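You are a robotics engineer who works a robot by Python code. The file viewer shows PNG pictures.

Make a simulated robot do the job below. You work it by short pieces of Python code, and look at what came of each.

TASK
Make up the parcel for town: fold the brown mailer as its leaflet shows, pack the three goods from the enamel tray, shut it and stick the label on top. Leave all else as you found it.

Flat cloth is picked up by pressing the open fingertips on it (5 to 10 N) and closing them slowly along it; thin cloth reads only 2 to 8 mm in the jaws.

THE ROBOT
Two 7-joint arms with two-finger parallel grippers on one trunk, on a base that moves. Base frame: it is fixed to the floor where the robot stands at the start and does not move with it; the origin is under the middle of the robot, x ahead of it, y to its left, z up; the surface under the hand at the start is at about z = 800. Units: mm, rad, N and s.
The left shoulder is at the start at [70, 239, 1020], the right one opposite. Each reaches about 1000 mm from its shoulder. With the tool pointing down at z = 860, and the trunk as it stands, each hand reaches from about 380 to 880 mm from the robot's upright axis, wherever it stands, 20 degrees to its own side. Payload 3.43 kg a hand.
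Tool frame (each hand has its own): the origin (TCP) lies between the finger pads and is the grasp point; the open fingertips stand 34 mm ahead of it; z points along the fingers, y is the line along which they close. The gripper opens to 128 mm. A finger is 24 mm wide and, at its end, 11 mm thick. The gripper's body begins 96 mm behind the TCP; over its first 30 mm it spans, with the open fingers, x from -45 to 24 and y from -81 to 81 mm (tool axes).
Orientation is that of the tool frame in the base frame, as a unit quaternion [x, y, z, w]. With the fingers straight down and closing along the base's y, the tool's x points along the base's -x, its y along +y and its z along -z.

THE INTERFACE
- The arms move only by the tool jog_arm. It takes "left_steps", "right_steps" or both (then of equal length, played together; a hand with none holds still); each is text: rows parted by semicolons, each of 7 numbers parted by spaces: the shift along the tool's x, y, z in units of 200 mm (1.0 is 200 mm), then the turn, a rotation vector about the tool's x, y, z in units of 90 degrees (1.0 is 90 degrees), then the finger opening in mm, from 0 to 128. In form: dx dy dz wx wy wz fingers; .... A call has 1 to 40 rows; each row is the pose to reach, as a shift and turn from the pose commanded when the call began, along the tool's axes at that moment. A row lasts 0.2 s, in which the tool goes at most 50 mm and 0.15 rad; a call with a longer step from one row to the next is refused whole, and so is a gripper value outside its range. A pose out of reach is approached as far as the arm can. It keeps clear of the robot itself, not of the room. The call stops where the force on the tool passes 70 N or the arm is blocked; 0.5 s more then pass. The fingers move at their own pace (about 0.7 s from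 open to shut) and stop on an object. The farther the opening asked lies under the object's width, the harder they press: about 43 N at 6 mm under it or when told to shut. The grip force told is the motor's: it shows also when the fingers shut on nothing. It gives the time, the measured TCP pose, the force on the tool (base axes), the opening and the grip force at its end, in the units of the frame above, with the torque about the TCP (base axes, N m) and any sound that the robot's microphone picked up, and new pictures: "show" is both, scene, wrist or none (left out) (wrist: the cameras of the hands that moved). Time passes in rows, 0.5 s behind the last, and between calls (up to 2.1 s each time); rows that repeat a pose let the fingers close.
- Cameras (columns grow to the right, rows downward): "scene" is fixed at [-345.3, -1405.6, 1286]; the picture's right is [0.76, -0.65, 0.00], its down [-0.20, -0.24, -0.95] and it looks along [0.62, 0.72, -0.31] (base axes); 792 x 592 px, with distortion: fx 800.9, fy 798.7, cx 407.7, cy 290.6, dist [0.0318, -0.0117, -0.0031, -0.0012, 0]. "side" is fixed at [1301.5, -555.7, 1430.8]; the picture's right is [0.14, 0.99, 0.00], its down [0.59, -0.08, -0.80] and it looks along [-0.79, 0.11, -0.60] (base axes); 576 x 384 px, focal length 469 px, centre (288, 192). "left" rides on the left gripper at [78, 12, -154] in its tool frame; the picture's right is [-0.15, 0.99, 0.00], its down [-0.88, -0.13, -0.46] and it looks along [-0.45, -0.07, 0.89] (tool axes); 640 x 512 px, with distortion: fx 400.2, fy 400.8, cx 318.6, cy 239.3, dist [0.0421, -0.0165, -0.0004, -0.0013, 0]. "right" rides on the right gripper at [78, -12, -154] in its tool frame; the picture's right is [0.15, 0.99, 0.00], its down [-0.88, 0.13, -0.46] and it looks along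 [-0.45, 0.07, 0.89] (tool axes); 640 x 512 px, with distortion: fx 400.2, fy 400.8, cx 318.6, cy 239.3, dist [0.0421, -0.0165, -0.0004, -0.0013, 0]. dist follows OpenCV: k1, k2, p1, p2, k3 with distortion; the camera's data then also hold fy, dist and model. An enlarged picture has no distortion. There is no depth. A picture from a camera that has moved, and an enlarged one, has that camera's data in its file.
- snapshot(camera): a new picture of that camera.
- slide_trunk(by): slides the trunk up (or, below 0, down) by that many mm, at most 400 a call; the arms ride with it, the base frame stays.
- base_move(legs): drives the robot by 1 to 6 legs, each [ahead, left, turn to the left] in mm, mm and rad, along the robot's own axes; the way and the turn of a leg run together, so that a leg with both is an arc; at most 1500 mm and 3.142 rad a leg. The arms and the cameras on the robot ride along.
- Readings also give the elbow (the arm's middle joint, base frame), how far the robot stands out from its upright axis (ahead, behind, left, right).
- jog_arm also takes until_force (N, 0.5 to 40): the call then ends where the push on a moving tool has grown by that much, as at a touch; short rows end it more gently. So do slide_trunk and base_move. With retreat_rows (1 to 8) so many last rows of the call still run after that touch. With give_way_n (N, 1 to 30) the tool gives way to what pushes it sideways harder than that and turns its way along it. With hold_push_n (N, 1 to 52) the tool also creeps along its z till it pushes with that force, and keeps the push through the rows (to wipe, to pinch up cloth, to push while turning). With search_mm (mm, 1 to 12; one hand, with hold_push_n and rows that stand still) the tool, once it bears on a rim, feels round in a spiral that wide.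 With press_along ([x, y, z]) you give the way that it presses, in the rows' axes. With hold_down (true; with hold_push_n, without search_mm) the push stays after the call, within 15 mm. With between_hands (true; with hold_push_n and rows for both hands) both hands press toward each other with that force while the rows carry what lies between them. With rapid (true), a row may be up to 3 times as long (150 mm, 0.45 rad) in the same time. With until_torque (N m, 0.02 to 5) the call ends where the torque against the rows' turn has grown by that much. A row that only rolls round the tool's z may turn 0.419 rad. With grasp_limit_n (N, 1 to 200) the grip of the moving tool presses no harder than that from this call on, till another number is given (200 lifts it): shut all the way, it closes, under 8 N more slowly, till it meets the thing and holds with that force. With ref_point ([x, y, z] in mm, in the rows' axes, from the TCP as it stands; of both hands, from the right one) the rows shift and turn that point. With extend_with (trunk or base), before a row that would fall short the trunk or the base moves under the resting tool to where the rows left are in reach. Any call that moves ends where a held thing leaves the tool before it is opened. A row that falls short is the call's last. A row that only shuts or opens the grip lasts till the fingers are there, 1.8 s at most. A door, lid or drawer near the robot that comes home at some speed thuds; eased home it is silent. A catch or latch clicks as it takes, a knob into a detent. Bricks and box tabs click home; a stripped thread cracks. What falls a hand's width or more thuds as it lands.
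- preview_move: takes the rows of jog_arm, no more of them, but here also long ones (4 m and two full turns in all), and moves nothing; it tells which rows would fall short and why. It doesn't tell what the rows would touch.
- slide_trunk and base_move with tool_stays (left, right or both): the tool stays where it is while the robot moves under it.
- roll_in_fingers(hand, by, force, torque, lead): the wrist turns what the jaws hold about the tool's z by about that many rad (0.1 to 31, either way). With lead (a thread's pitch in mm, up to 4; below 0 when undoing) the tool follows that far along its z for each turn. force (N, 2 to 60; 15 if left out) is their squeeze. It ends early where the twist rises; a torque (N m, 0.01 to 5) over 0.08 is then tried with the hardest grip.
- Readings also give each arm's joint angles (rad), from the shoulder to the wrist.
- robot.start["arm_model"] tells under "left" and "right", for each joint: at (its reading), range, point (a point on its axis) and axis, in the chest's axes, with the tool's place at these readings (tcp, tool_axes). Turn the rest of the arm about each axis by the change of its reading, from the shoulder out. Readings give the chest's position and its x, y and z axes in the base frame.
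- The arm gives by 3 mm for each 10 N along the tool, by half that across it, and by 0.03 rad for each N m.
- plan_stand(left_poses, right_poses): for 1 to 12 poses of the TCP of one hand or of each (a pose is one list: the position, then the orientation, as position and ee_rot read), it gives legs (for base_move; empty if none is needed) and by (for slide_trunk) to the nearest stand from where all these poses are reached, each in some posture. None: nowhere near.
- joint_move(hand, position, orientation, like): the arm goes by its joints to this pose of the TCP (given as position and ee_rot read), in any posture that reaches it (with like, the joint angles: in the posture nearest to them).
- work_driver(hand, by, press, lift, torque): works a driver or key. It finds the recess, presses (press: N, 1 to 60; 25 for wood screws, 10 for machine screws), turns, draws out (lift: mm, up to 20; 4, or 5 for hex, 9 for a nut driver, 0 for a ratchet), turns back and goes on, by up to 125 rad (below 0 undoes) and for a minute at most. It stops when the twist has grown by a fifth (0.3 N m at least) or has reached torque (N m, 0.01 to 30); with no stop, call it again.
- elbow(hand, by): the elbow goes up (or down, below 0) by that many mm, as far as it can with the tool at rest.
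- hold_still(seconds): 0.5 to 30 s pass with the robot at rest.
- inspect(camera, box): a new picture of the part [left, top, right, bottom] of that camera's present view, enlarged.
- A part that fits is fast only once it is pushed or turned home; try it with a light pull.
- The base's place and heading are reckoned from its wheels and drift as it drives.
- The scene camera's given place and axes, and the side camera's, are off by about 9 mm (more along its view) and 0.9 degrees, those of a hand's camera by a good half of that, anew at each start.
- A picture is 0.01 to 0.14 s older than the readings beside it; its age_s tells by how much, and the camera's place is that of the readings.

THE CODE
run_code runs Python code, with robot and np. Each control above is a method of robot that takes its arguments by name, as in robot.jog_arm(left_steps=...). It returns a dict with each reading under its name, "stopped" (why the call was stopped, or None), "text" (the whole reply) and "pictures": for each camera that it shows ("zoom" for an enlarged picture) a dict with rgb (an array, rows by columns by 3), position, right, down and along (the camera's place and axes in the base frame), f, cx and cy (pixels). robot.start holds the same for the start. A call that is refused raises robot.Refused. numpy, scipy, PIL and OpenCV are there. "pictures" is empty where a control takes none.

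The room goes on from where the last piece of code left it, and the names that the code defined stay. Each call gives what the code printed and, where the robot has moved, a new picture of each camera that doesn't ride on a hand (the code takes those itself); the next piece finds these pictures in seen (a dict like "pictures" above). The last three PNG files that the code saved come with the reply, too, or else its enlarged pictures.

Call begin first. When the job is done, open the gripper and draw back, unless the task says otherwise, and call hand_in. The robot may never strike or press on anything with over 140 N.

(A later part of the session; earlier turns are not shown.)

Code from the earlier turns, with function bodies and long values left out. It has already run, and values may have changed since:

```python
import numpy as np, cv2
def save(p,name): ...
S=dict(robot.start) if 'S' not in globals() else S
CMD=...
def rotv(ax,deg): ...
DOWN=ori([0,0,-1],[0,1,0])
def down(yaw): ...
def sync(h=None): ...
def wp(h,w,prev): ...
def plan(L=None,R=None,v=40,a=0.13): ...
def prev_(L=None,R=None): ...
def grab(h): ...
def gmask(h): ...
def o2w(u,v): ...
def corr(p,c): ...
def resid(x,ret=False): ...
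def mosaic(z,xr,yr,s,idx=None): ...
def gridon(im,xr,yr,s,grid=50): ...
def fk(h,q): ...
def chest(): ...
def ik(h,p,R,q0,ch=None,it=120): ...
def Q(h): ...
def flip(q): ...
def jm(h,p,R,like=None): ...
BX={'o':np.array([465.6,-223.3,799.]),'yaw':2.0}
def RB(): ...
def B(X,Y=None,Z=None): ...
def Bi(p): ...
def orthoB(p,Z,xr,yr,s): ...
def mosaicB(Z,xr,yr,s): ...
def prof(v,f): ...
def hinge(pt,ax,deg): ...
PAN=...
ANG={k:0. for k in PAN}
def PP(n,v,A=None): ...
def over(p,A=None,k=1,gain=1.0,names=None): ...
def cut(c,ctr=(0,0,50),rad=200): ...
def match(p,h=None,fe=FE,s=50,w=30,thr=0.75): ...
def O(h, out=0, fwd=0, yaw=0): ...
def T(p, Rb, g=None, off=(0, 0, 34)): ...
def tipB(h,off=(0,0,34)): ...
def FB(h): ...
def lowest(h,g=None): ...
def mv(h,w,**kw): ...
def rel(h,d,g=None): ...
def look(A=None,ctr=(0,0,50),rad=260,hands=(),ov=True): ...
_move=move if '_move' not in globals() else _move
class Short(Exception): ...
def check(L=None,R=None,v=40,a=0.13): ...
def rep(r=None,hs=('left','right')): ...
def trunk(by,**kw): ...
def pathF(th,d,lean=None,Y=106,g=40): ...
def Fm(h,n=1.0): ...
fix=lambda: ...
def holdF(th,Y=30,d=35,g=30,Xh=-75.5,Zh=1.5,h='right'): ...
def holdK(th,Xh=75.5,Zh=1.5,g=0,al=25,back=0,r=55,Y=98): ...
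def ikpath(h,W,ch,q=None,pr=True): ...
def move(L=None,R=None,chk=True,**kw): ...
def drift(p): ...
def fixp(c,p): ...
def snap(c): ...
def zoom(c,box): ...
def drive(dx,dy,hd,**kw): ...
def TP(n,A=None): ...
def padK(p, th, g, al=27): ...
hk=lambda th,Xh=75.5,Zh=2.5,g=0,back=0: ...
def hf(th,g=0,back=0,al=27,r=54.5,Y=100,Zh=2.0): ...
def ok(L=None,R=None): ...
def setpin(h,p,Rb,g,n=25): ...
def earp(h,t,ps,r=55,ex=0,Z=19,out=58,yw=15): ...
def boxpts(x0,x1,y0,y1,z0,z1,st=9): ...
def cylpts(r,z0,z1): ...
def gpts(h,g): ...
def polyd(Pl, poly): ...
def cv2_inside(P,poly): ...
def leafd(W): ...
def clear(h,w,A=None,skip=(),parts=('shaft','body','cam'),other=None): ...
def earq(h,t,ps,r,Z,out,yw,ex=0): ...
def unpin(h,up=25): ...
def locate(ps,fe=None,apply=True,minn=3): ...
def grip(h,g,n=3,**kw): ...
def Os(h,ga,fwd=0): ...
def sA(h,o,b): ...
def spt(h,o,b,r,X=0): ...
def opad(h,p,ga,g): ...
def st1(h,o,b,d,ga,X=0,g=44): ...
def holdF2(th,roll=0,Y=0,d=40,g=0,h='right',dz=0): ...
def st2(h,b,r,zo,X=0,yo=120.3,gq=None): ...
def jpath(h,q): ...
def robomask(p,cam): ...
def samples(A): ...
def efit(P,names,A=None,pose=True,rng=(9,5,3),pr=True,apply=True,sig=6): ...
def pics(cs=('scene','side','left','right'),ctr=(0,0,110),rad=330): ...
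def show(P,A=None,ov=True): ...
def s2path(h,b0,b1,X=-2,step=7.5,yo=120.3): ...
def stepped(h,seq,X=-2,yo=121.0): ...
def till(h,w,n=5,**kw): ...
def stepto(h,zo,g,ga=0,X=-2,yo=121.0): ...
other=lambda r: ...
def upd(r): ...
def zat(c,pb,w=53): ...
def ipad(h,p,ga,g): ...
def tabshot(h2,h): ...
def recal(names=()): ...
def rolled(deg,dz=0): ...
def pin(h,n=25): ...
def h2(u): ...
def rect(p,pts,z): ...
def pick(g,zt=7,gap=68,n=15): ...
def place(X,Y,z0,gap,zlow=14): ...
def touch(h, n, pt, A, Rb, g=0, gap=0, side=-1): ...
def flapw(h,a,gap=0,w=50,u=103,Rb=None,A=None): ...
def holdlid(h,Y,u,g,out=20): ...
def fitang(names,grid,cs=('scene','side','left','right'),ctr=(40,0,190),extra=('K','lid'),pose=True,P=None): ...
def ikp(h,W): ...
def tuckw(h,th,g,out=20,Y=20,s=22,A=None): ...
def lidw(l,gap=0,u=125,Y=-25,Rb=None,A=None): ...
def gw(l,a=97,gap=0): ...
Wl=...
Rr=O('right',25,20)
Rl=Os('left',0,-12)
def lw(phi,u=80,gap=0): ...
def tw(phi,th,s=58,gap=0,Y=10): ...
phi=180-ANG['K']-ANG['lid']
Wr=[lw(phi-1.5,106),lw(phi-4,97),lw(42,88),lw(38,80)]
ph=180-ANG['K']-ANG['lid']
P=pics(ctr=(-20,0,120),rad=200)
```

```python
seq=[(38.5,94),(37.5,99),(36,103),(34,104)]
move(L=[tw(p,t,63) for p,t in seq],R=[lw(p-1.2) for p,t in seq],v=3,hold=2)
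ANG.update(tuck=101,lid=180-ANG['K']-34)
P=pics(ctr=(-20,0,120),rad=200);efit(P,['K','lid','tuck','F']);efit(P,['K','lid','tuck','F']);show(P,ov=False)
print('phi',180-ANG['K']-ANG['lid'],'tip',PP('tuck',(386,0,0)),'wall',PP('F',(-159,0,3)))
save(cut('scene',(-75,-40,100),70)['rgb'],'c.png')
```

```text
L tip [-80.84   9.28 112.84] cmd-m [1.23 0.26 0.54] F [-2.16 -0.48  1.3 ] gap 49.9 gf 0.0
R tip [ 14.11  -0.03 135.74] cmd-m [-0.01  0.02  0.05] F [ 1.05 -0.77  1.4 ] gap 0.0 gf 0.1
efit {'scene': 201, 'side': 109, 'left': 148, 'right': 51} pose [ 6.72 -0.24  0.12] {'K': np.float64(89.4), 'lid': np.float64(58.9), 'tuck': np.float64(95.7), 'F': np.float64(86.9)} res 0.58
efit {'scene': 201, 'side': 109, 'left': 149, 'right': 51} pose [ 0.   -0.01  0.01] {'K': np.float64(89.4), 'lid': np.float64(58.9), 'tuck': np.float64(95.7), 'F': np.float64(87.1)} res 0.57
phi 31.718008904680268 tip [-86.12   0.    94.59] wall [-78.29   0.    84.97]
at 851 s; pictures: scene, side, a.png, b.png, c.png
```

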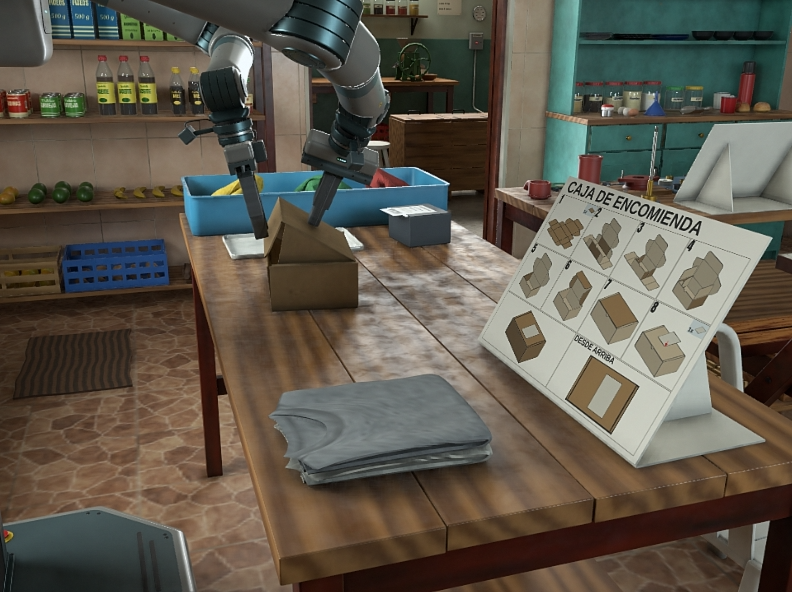

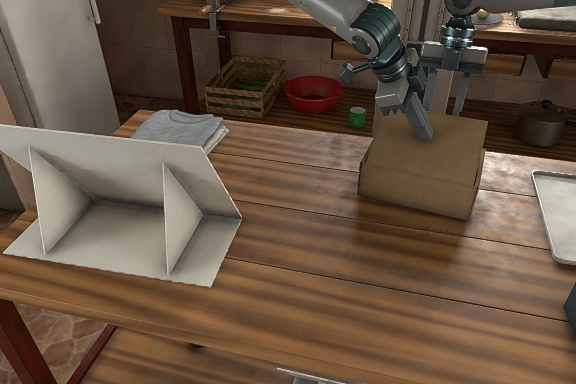

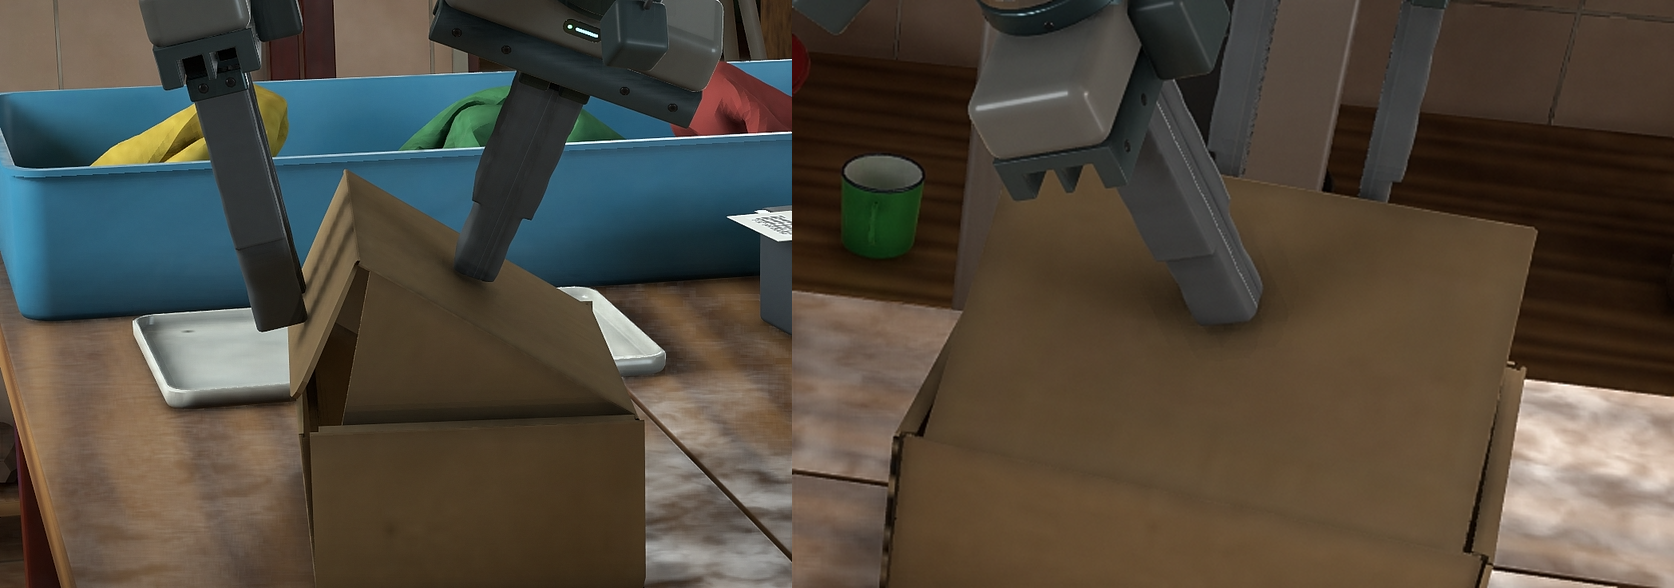

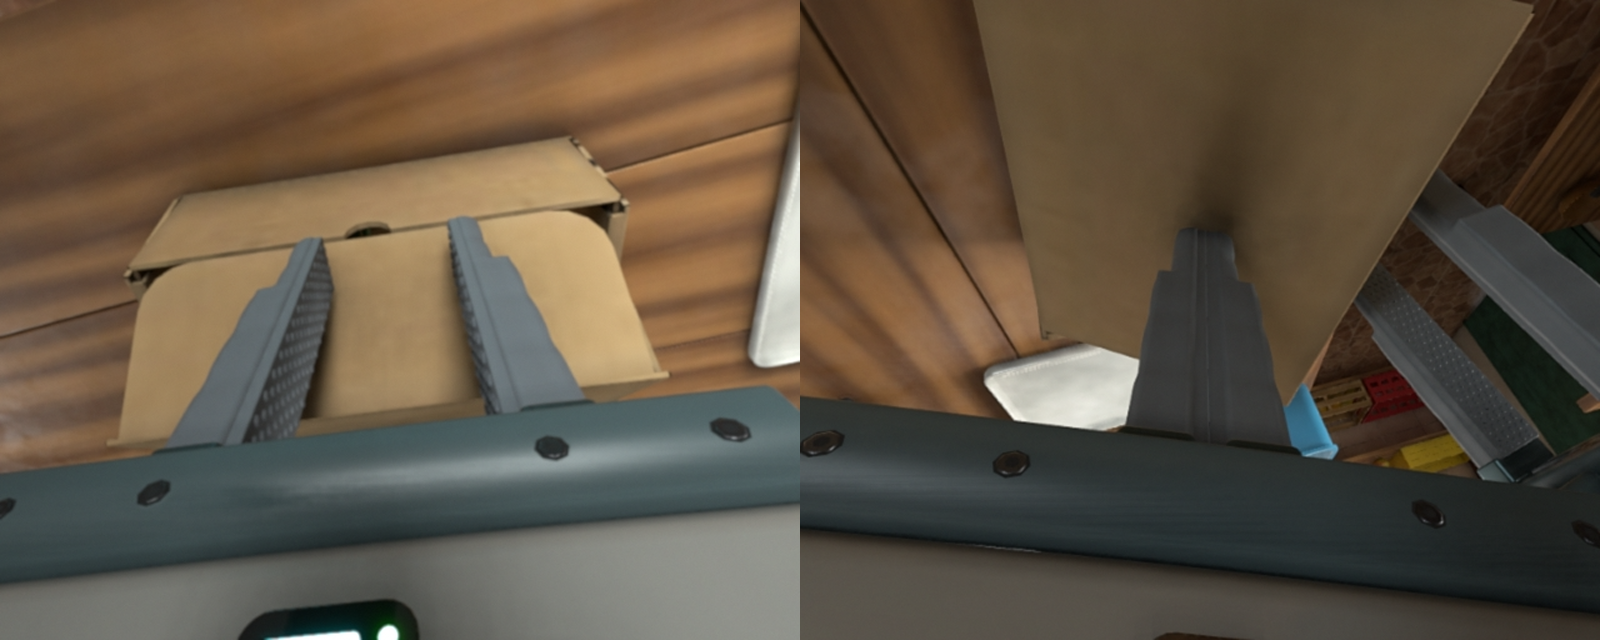

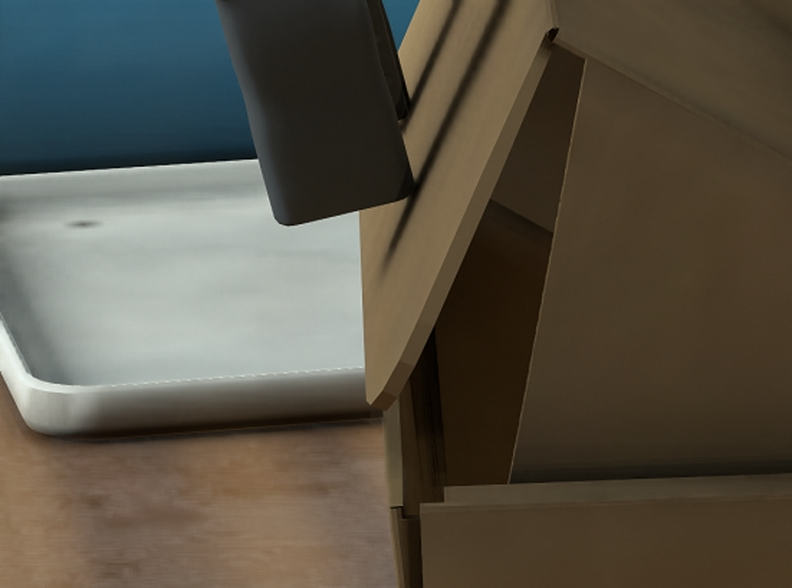

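```python
def state(show_=True):
    P=pics(ctr=(-20,0,120),rad=200);efit(P,['K','lid','tuck','F']);
    print('phi %.1f'%(180-ANG['K']-ANG['lid']),'tip',PP('tuck',(386,0,0)),'wall',PP('F',(-159,0,3)),'L',tipB('left'),'R',tipB('right'))
    if show_:
        save(np.hstack([cut('scene',(-75,-40,100),70)['rgb'][:588],cv2.resize(P['left']['rgb'],None,fx=588/512,fy=588/512)[:588]]),'a.png')
    return P
ph=180-ANG['K']-ANG['lid']
tb=lambda w:Bi(w[0]+34*w[1][:,2])
print(tb(lw(ph,86)),Bi(CMD['right'][0]+34*CMD['right'][1][:,2]),tb(tw(ph,ANG['tuck'],58)),Bi(CMD['left'][0]+34*CMD['left'][1][:,2]))
mv('right',[lw(ph-0.7,u) for u in (80,70,60,50)],v=4,hold=1)
P=state(False)
mv('left',[rel('left',(3,0,0.5)),rel('left',(6,0,1))],v=1.5,hold=2);rep(S,['right'])
ANG['tuck']+=4
P=state()
```

```text
[  7.78  -0.   137.61] [  7.4    0.23 135.79] [-86.07  10.   116.26] [-86.6   10.45 113.39]
R tip [ 39.53   0.53 119.16] cmd-m [-1.55  0.4  -1.03] F [ 0.25 -1.01 -0.1 ] gap 0.0 gf 0.1
efit {'scene': 212, 'side': 113, 'left': 142, 'right': 90} pose [ 2.37 -0.11 -0.01] {'K': np.float64(89.7), 'lid': np.float64(59.8), 'tuck': np.float64(93.0), 'F': np.float64(86.4)} res 0.75
phi 30.5 tip [-89.92   0.    92.92] wall [-79.26   0.    84.93] L [-89.86  10.17 113.04] R [ 37.15   0.65 119.16]
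L tip [-83.35  11.04 113.52] cmd-m [ 0.08 -0.41  0.84] F [-1.96 -0.82  1.8 ] gap 49.9 gf 0.1
R tip [ 37.43   0.64 119.33] cmd-m [-1.44  0.42 -1.02] F [ 0.29 -0.29  0.2 ] gap 0.0 gf 0.1
efit {'scene': 200, 'side': 109, 'left': 155, 'right': 92} pose [ 1.91  0.79 -0.07] {'K': np.float64(90.1), 'lid': np.float64(58.9), 'tuck': np.float64(97.4), 'F': np.float64(86.1)} res 0.74
phi 31.0 tip [-85.25   0.    91.58] wall [-79.74   0.    84.91] L [-85.27  10.14 113.52] R [ 35.52  -0.11 119.33]
at 855 s; pictures: scene, side, a.png
```

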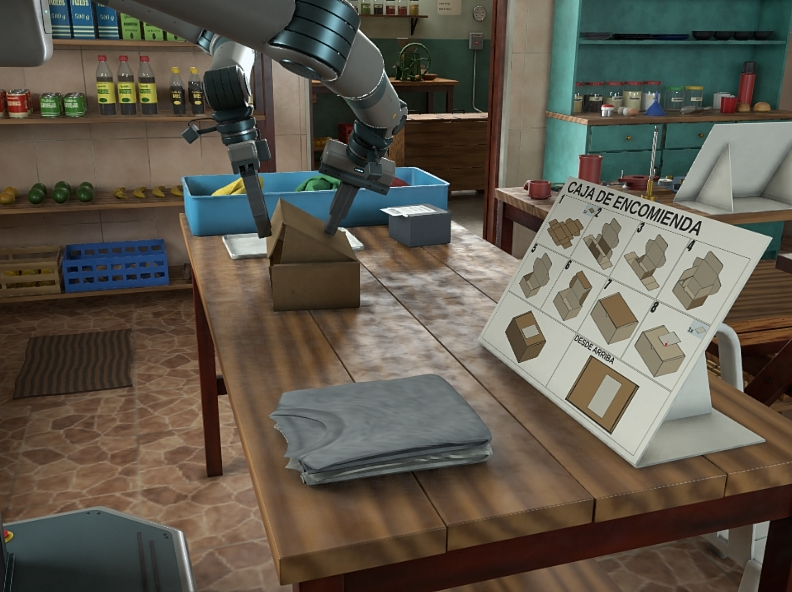

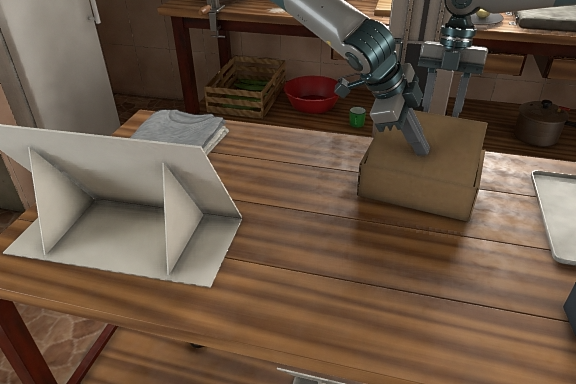

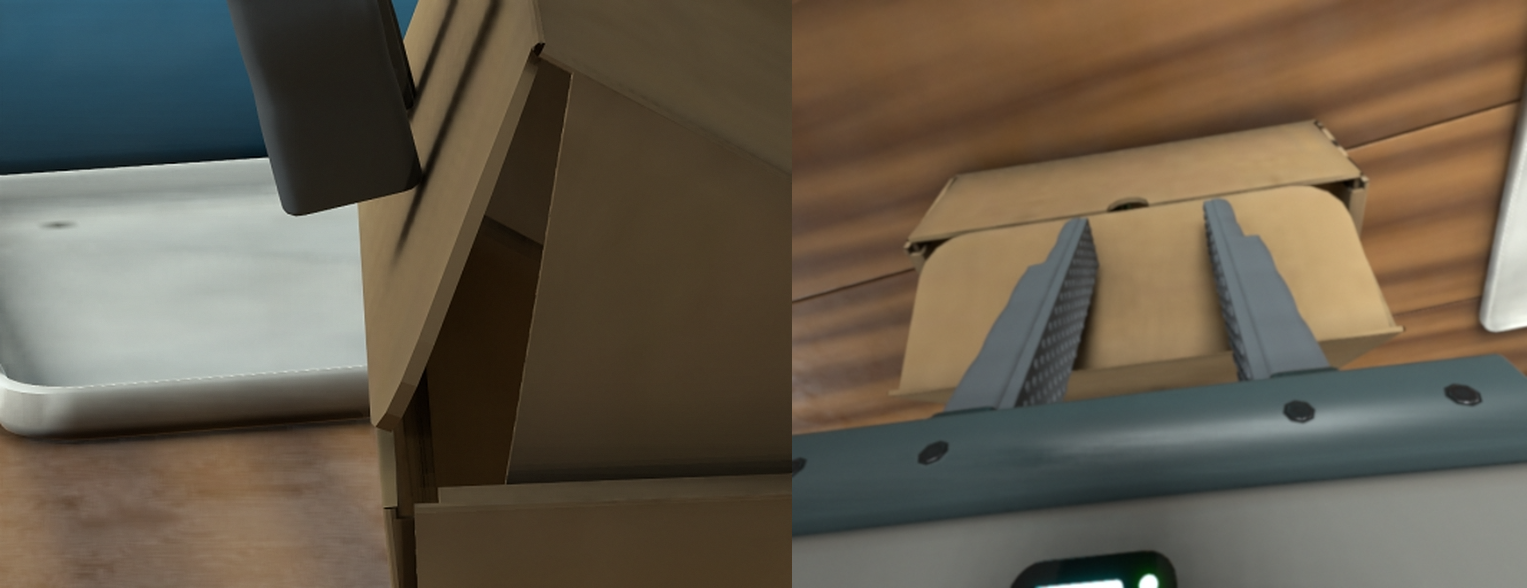

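```python
mv('left',[rel('left',(3,0,2)),rel('left',(6.5,0,3))],v=1.5,hold=2);rep(S,['right'])
ANG['tuck']+=4
P=state()
```

```text
L tip [-79.39  10.04 117.02] cmd-m [ 0.66 -0.64  0.34] F [-2.86 -0.08  1.3 ] gap 49.9 gf 0.1
R tip [ 35.47  -0.02 119.53] cmd-m [-1.44  0.32 -1.22] F [0.79 0.82 1.7 ] gap 0.0 gf 0.0
efit {'scene': 220, 'side': 117, 'left': 202, 'right': 86} pose [ 0.7  -0.28 -0.21] {'K': np.float64(89.4), 'lid': np.float64(60.5), 'tuck': np.float64(100.6), 'F': np.float64(87.7)} res 0.76
phi 30.2 tip [-80.19   0.    87.57] wall [-77.31   0.    84.99] L [-80.12  10.03 117.02] R [ 34.78   0.39 119.53]
at 857 s; pictures: scene, side, a.png
```

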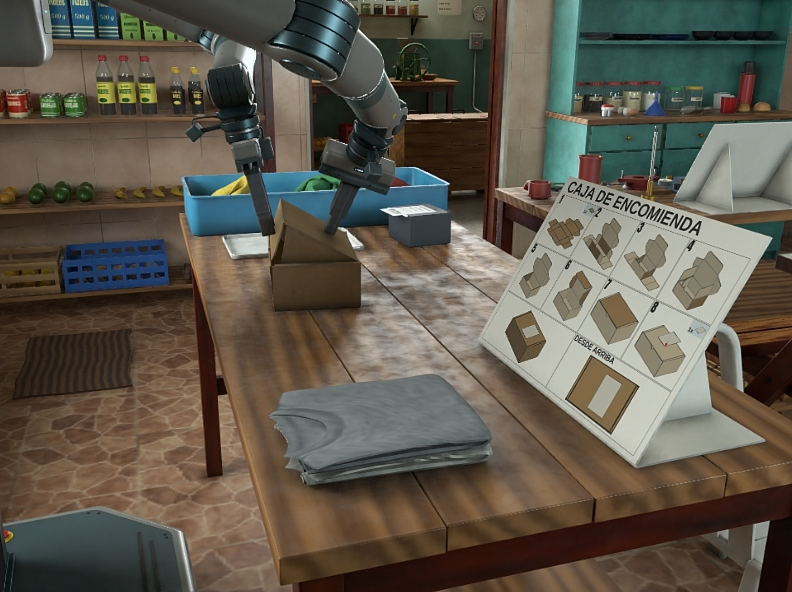

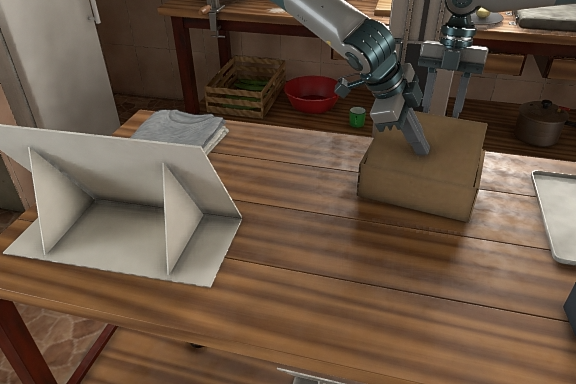

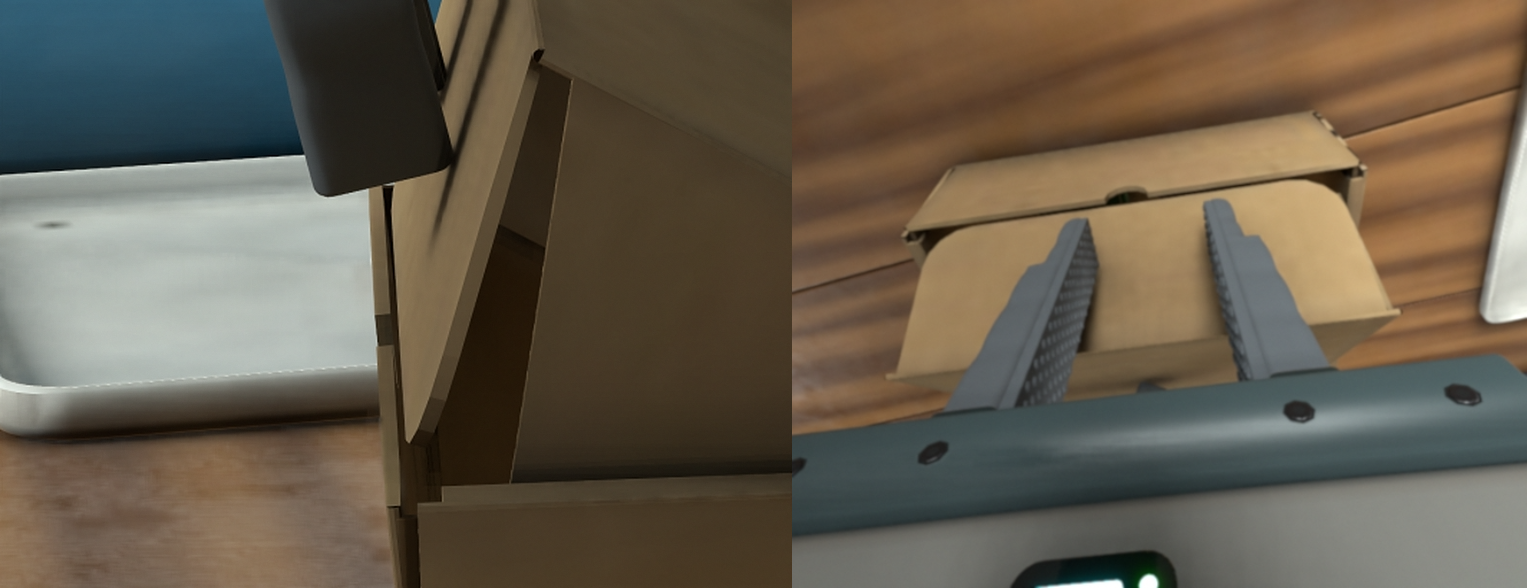

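```python
move(L=[rel('left',(0.3,0,-4)),rel('left',(-0.5,0,-9)),rel('left',(-2,0,-14))],R=[rel('right',(-0.8,0,-1.4)),rel('right',(-1.6,0,-3)),rel('right',(-2.4,0,-4.6))],v=2.5,hold=2)
ANG['lid']+=5.5
P=state()
```

```text
L tip [-81.48   9.72 102.53] cmd-m [ 0.25 -0.11  0.84] F [-2.06 -0.07  0.  ] gap 49.9 gf 0.0
R tip [ 31.02  -0.01 113.3 ] cmd-m [-0.2   0.05  0.48] F [2.04 1.46 1.1 ] gap 0.0 gf 0.1
efit {'scene': 210, 'side': 121, 'left': 167, 'right': 87} pose [ 0.75  0.56 -0.13] {'K': np.float64(89.8), 'lid': np.float64(63.7), 'tuck': np.float64(103.2), 'F': np.float64(87.3)} res 0.75
phi 26.6 tip [-77.24   0.    76.76] wall [-77.88   0.    84.98] L [-82.25   8.98 102.53] R [ 30.26  -0.5  113.3 ]
at 859 s; pictures: scene, side, a.png
```

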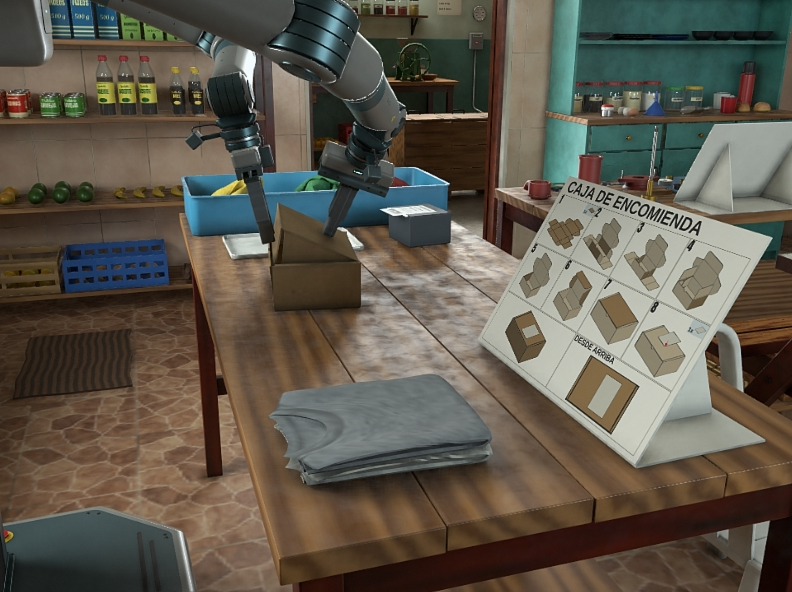

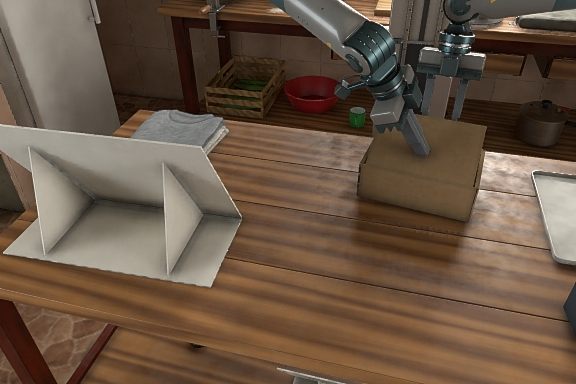

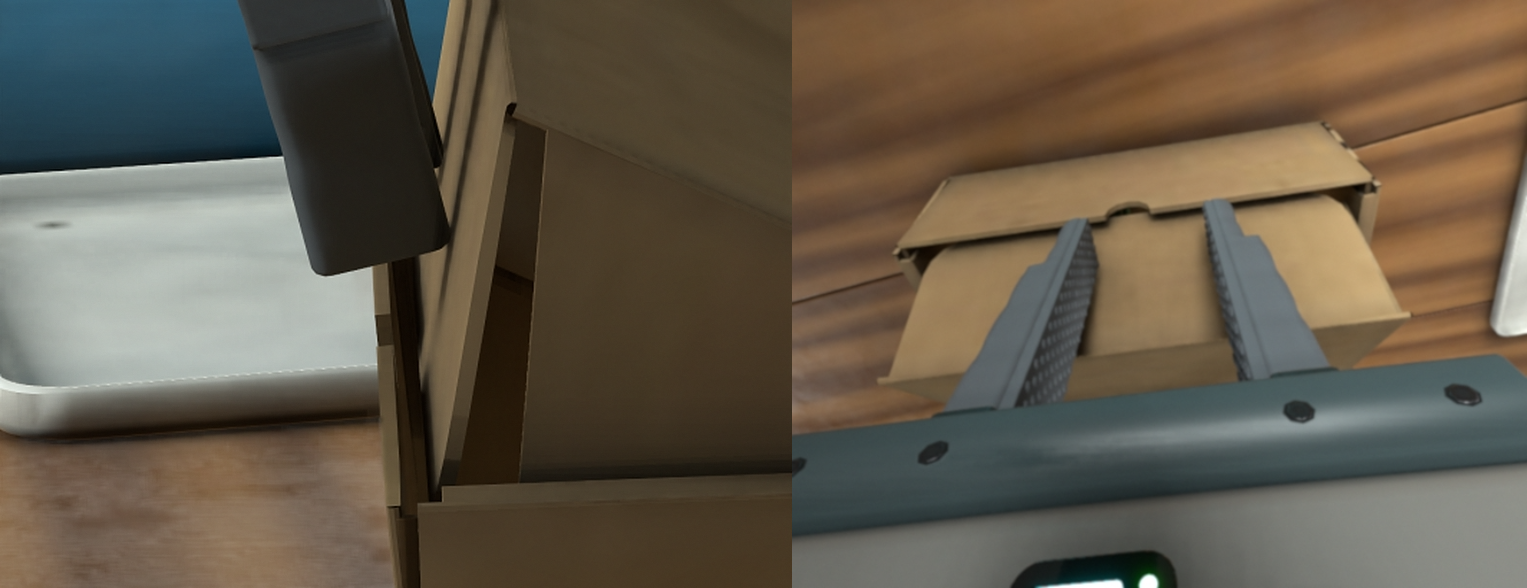

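```python
move(L=[rel('left',(-2,0,-4)),rel('left',(-5,0,-7))],R=[rel('right',(-1,0,-1.8)),rel('right',(-2,0,-3.8))],v=2.5,hold=1)
move(L=[rel('left',(-8,0,0)),rel('left',(-25,0,10))],R=[rel('right',(-0.3,0,-1))],v=4,hold=2)
ANG['lid']+=4.5;ANG['tuck']=99
P=state()
```

```text
L tip [-86.19   9.95  95.45] cmd-m [-1.08 -0.4   0.77] F [-0.58 -0.59  1.3 ] gap 49.9 gf 0.0
R tip [ 28.07  -1.1  110.52] cmd-m [ 0.19  0.49 -0.52] F [1.3  1.14 3.2 ] gap 0.0 gf 0.0
L tip [-111.3     9.72  106.95] cmd-m [-0.65 -0.17 -0.88] F [ 1.11  0.09 -0.6 ] gap 49.9 gf 0.0
R tip [ 28.26  -0.64 109.92] cmd-m [-0.46  0.35 -0.92] F [1.68 0.9  4.8 ] gap 0.0 gf 0.1
efit {'scene': 222, 'side': 132, 'left': 146, 'right': 90} pose [-0.12 -0.89  0.16] {'K': np.float64(89.8), 'lid': np.float64(67.9), 'tuck': np.float64(99.4), 'F': np.float64(86.8)} res 0.79
phi 22.3 tip [-81.18   0.    66.49] wall [-78.68   0.    84.95] L [-111.15   10.92  106.95] R [ 28.37   0.18 109.92]
at 862 s; pictures: scene, side, a.png
```

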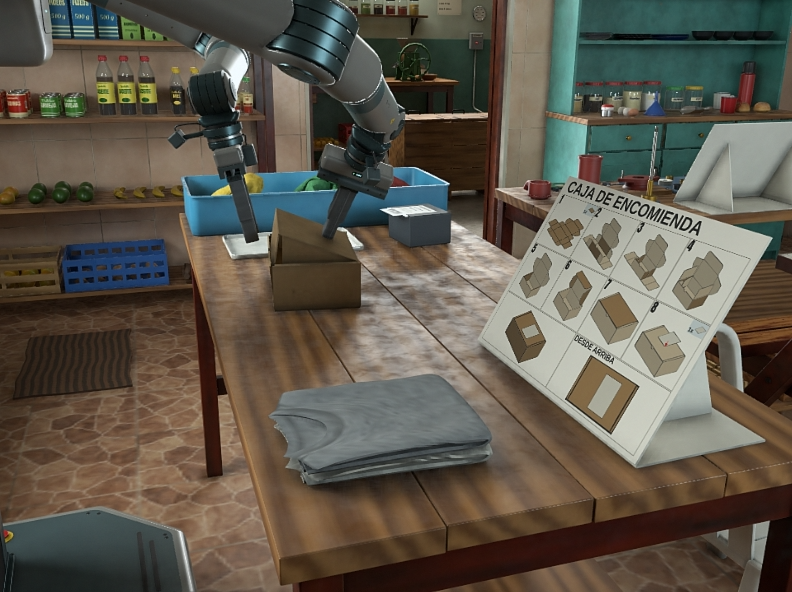

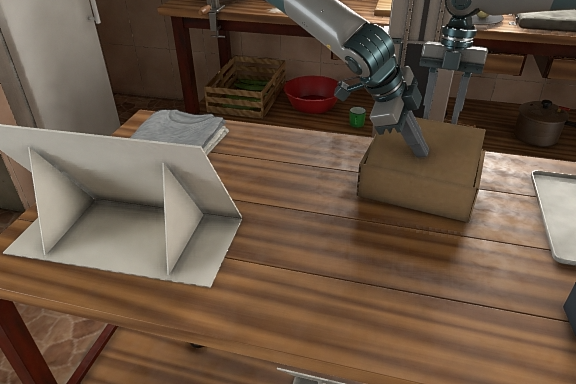

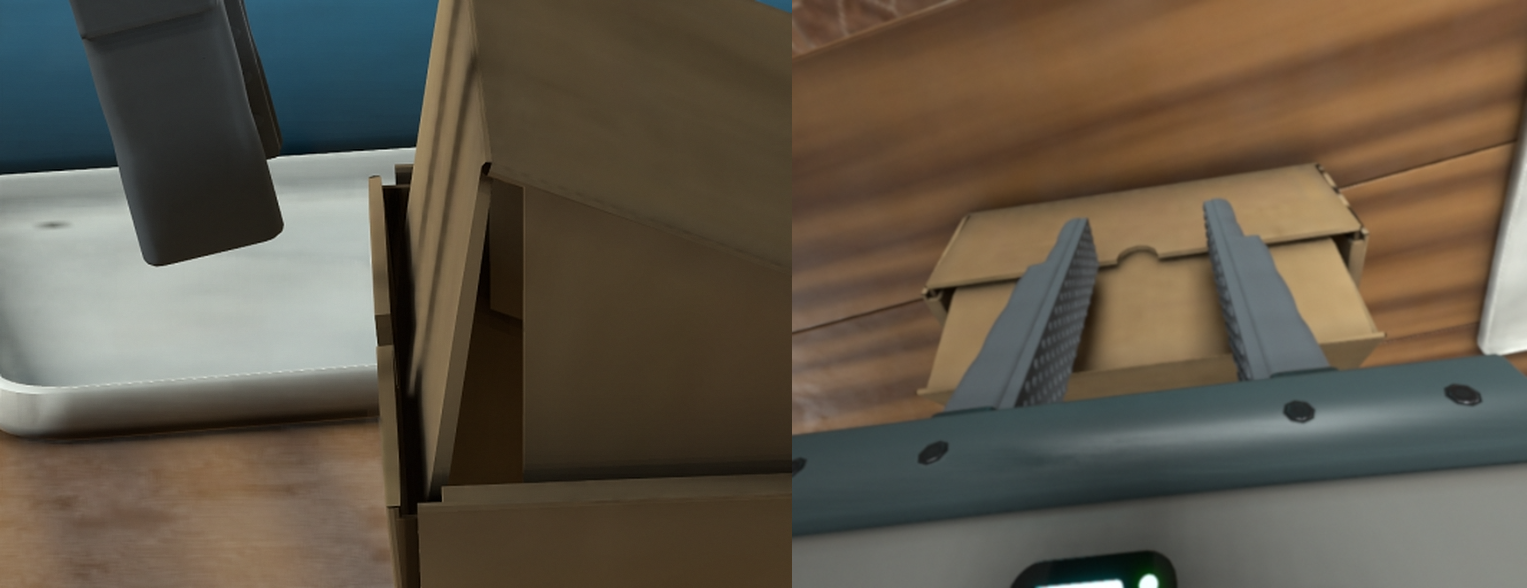

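```python
Rl2=Os('left',0,-6)
def lp(phi,gap=0,u=132): return touch('left','lid',(159+u,0),{'lid':180-ANG['K']-phi},Rl2,70,gap)
ph=180-ANG['K']-ANG['lid']
W=[T((-105,5,175),Rl2,70),lp(ph,20),lp(ph,1)]
for w in W: print(tb(w),clear('left',w,parts=('tip','shaft','body','cam'),other=(*CMD['right'],0)), clear('left',w,skip=list(PAN),other=(*CMD['right'],0)))
mv('left',W[:2],v=20,q=True);mv('left',[W[2],lp(ph-2)],v=4,hold=1);rep(S,['right'])
mv('right',[rel('right',(10,-10,25)),T((60,-190,200),O('right',25,5),0)],v=25,q=True)
r=_move(L=[lp(p) for p in (17,13,9,5,3)],v=4,until_force=8)
ANG['lid']=180-ANG['K']-3;ANG['tuck']=91
P=state()
```

```text
[-105.    5.  175.] tip-tuck 45, tip-lid 45, tip-fL 75 body-otherhand 97, shaft-otherhand 103, shaft-table 214
[-35.97   0.   160.23] tip-lid 20, tip-tuck 21, body-otherhand 33 body-otherhand 33, shaft-otherhand 36, cam-otherhand 145
[-43.18  -0.   142.65] tip-lid 1, tip-tuck 6, body-otherhand 33 body-otherhand 33, shaft-otherhand 45, cam-otherhand 146
L tip [-44.23  -1.01 138.19] cmd-m [-0.62  1.56 -1.01] F [ 1.18 -0.22  0.9 ] gap 69.8 gf 0.1
R tip [ 27.86  -0.72 109.52] cmd-m [ 0.44  0.85 -0.52] F [-0.02  0.81  2.7 ] gap 0.0 gf 0.1
L tip [-54.72  -1.75  95.39] cmd-m [ 0.04  2.12 -0.11] F [ 0.82 -0.2   1.8 ] gap 69.7 gf 0.3
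efit {'scene': 231, 'side': 178, 'left': 181, 'right': 138} pose [-0.76 -0.52  0.12] {'K': np.float64(90.9), 'lid': np.float64(86.2), 'tuck': np.float64(89.2), 'F': np.float64(87.2)} res 0.81
phi 2.9 tip [-81.65   0.    15.33] wall [-78.13   0.    84.97] L [-53.97  -1.12  95.39] R [  61.08 -189.55  197.19]
at 872 s; pictures: scene, side, a.png
```

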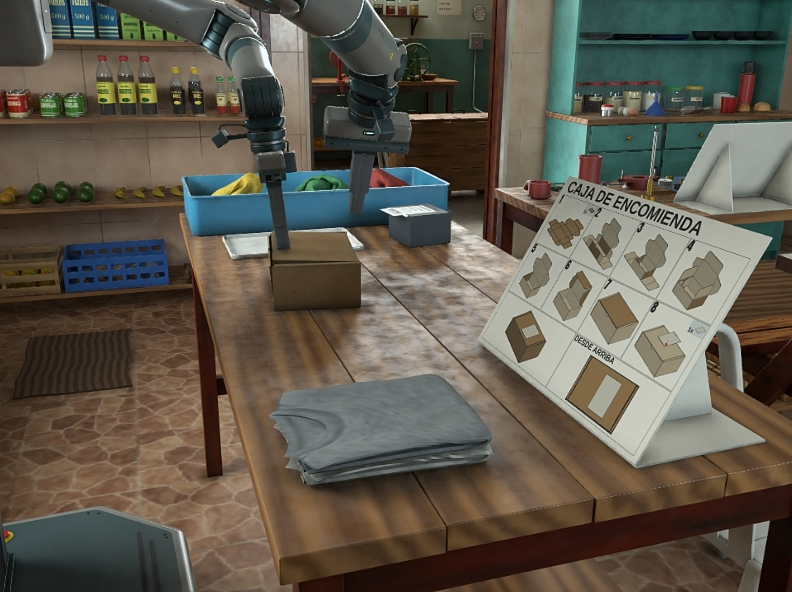

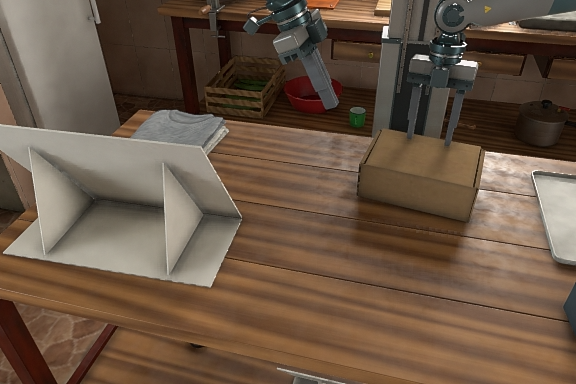

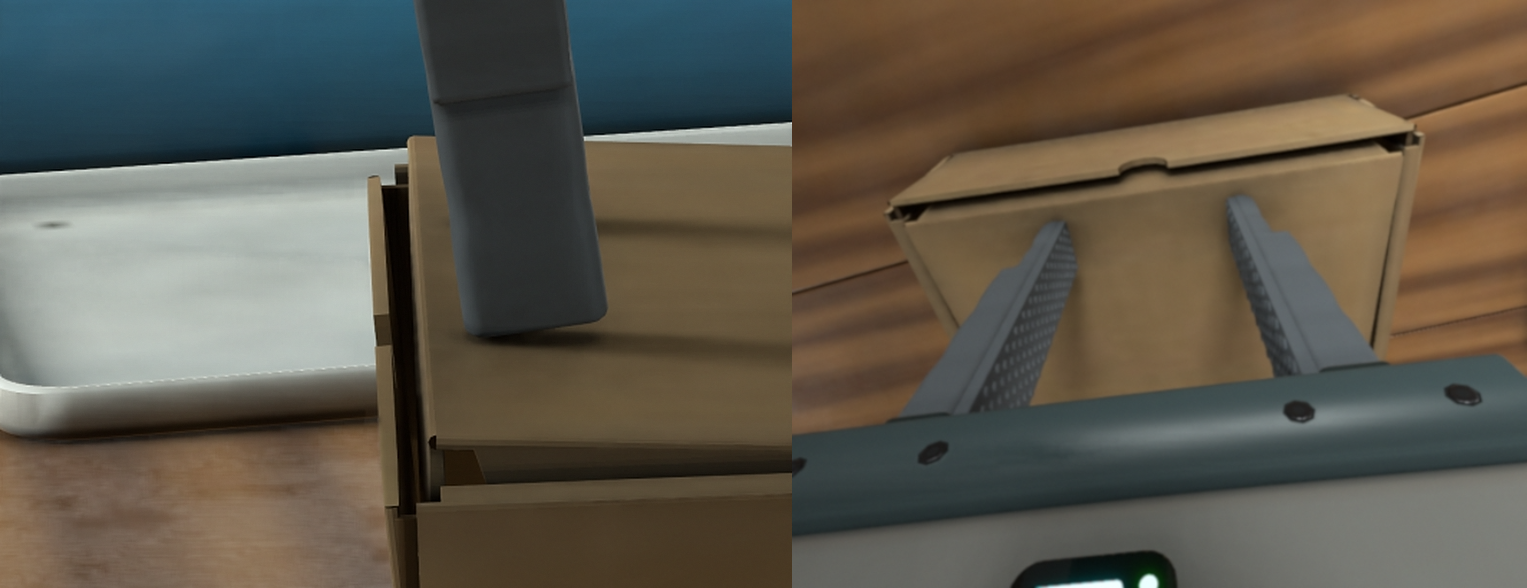

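```python
r=_move(L=[rel('left',(0,0,-14))],v=1.5,until_force=4)
r=upd(robot.hold_still(seconds=4));rep(S,['left'])
im1=cut('scene',(-20,-60,80),120)['rgb']
mv('left',[rel('left',(0,0,12))],v=1.5,q=True);mv('left',[rel('left',(-20,0,50))],v=10,hold=2)
im2=cut('scene',(-20,-60,80),120)['rgb']
ANG['lid']=180-ANG['K']-1
P=state(False)
save(np.hstack([im1,im2]),'a.png')
save(cv2.resize(P['left']['rgb'],None,fx=2,fy=2,interpolation=cv2.INTER_CUBIC),'b.png')
```

```text
L tip [-55.15  -0.9   83.79] cmd-m [ 0.04 -0.08 -0.16] F [-0.43  0.33  0.5 ] gap 69.7 gf 0.0
    ['stopped in row 10 (left hand): the force on the tool changed by as much as was asked; the commanded pose now l']
L tip [-55.06  -0.85  83.79] cmd-m [-0.06 -0.08 -0.16] F [-0.81 -0.6   0.3 ] gap 69.7 gf 0.1
L tip [-75.14   0.18 144.69] cmd-m [-0.21 -0.77  0.82] F [-0.19 -0.46  0.2 ] gap 69.7 gf 0.1
efit {'scene': 219, 'side': 192, 'left': 223, 'right': 155} pose [0.33 0.13 0.04] {'K': np.float64(90.7), 'lid': np.float64(88.2), 'tuck': np.float64(88.8), 'F': np.float64(87.5)} res 0.87
phi 1.1 tip [-79.61   0.    10.52] wall [-77.66   0.    84.99] L [-75.47   0.1  144.69] R [  60.73 -189.75  197.21]
at 882 s; pictures: scene, side, a.png, b.png
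```

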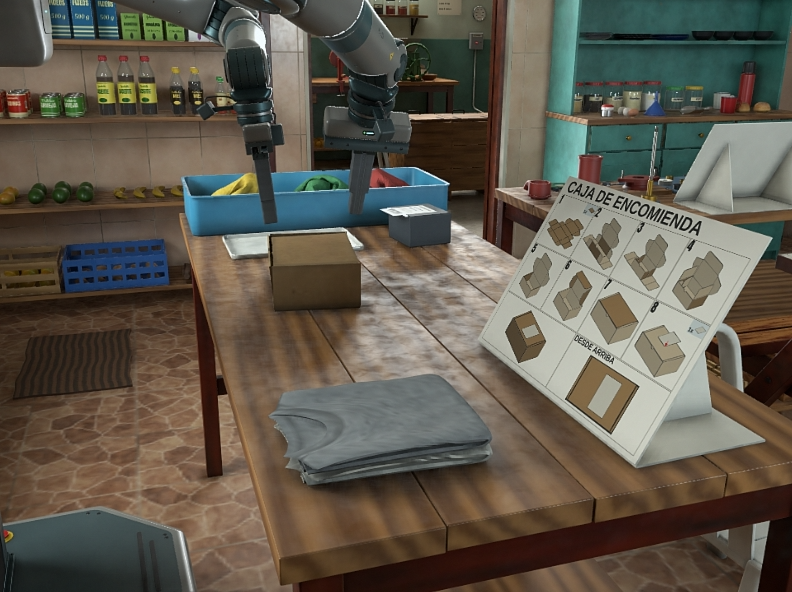

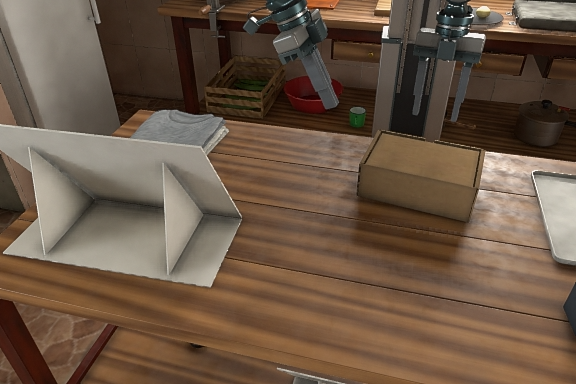

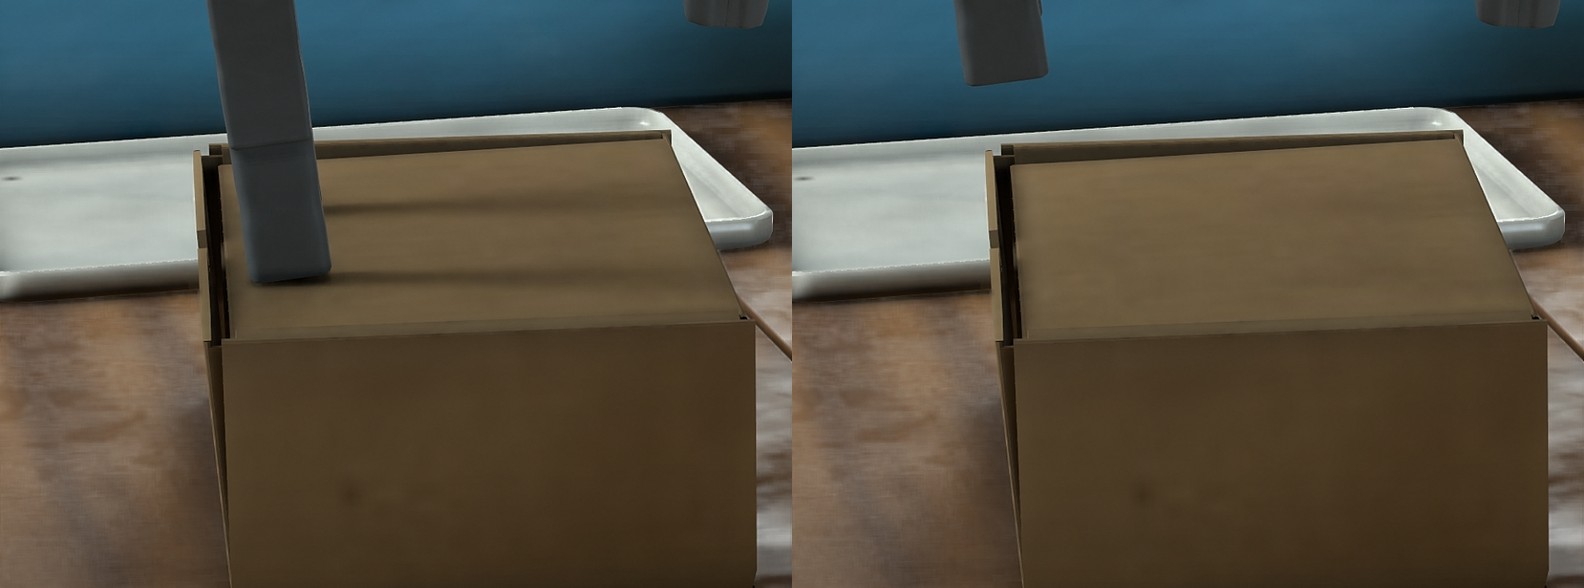

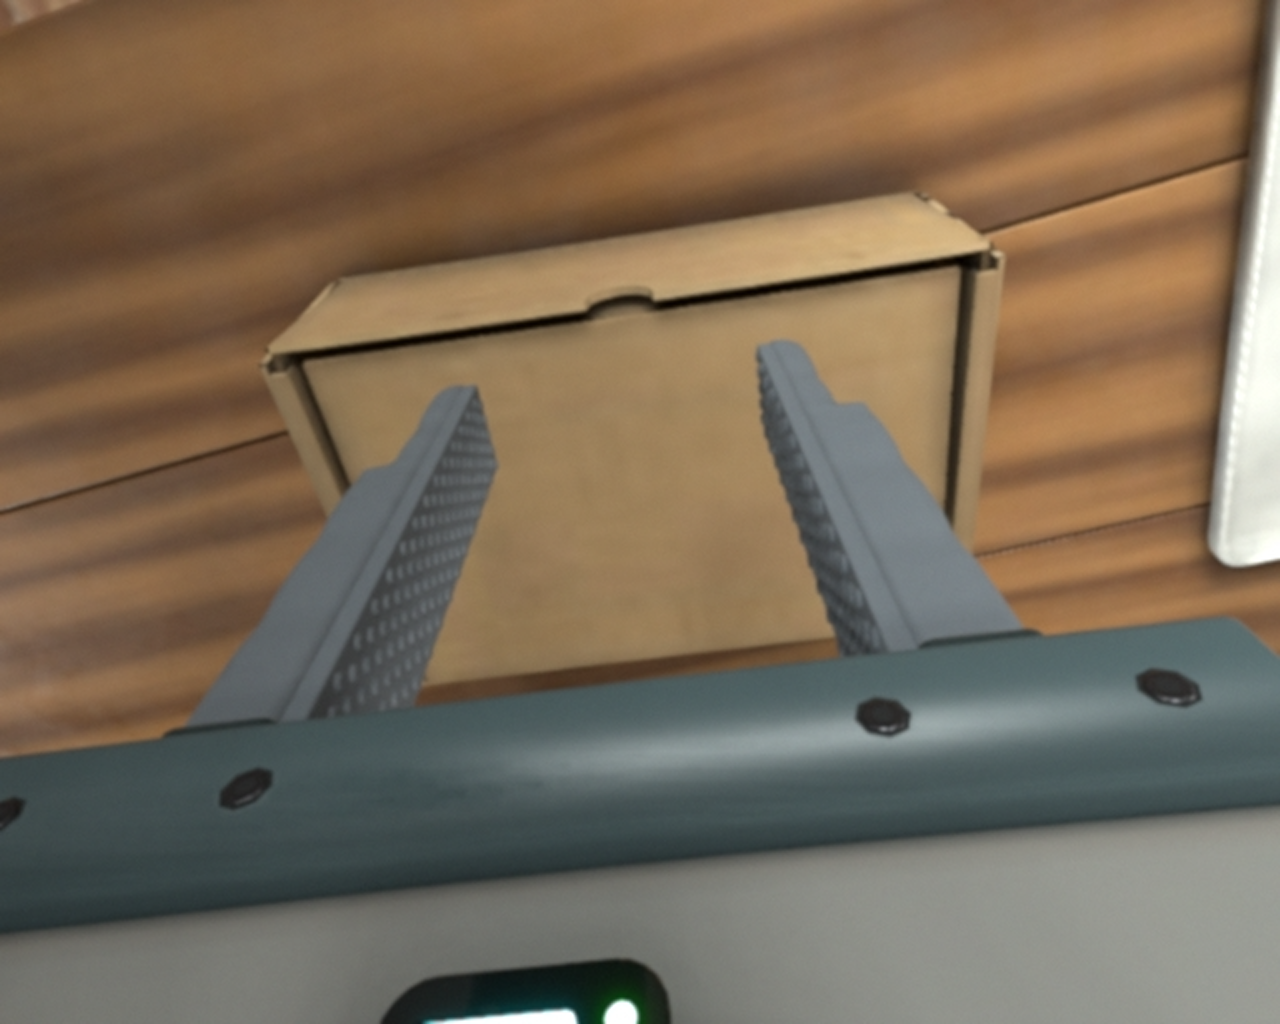

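```python
ANG.update(K=90,lid=91.3,tuck=90,fL=90)
TY=-22.0
def TW(p,R,g=None,off=(0,0,34)): return (np.array(p,float)-R@np.array(off,float),R,g)
Rw=rotv([0,0,1],TY)@rotv([0,1,0],-12)@DOWN
W=[T((-40,60,200),Rl2,90),TW((790,40,1000),Rw,128)]
print(ok(L=W),clear('left',W[-1]))
mv('left',W,hold=3)
L1=snap('left');save(cv2.resize(L1['rgb'],None,fx=2,fy=2,interpolation=cv2.INTER_CUBIC),'a.png')
Zc=zoom('scene',[370,188,466,260]);save(cv2.resize(Zc['rgb'],None,fx=1.5,fy=1.5,interpolation=cv2.INTER_CUBIC),'b.png')
print(Q('left'))
```

```text
ok shaft-disp 160, shaft-tub 175, shaft-tray 206
L tip [158.34 326.11 200.84] cmd-m [-0.05  0.95 -0.44] F [-0.19 -0.46  0.  ] gap 127.8 gf 0.1
[ 1.42  0.64 -1.74  1.29  1.39 -1.11  0.67]
at 886 s; pictures: scene, side, a.png, b.png
```

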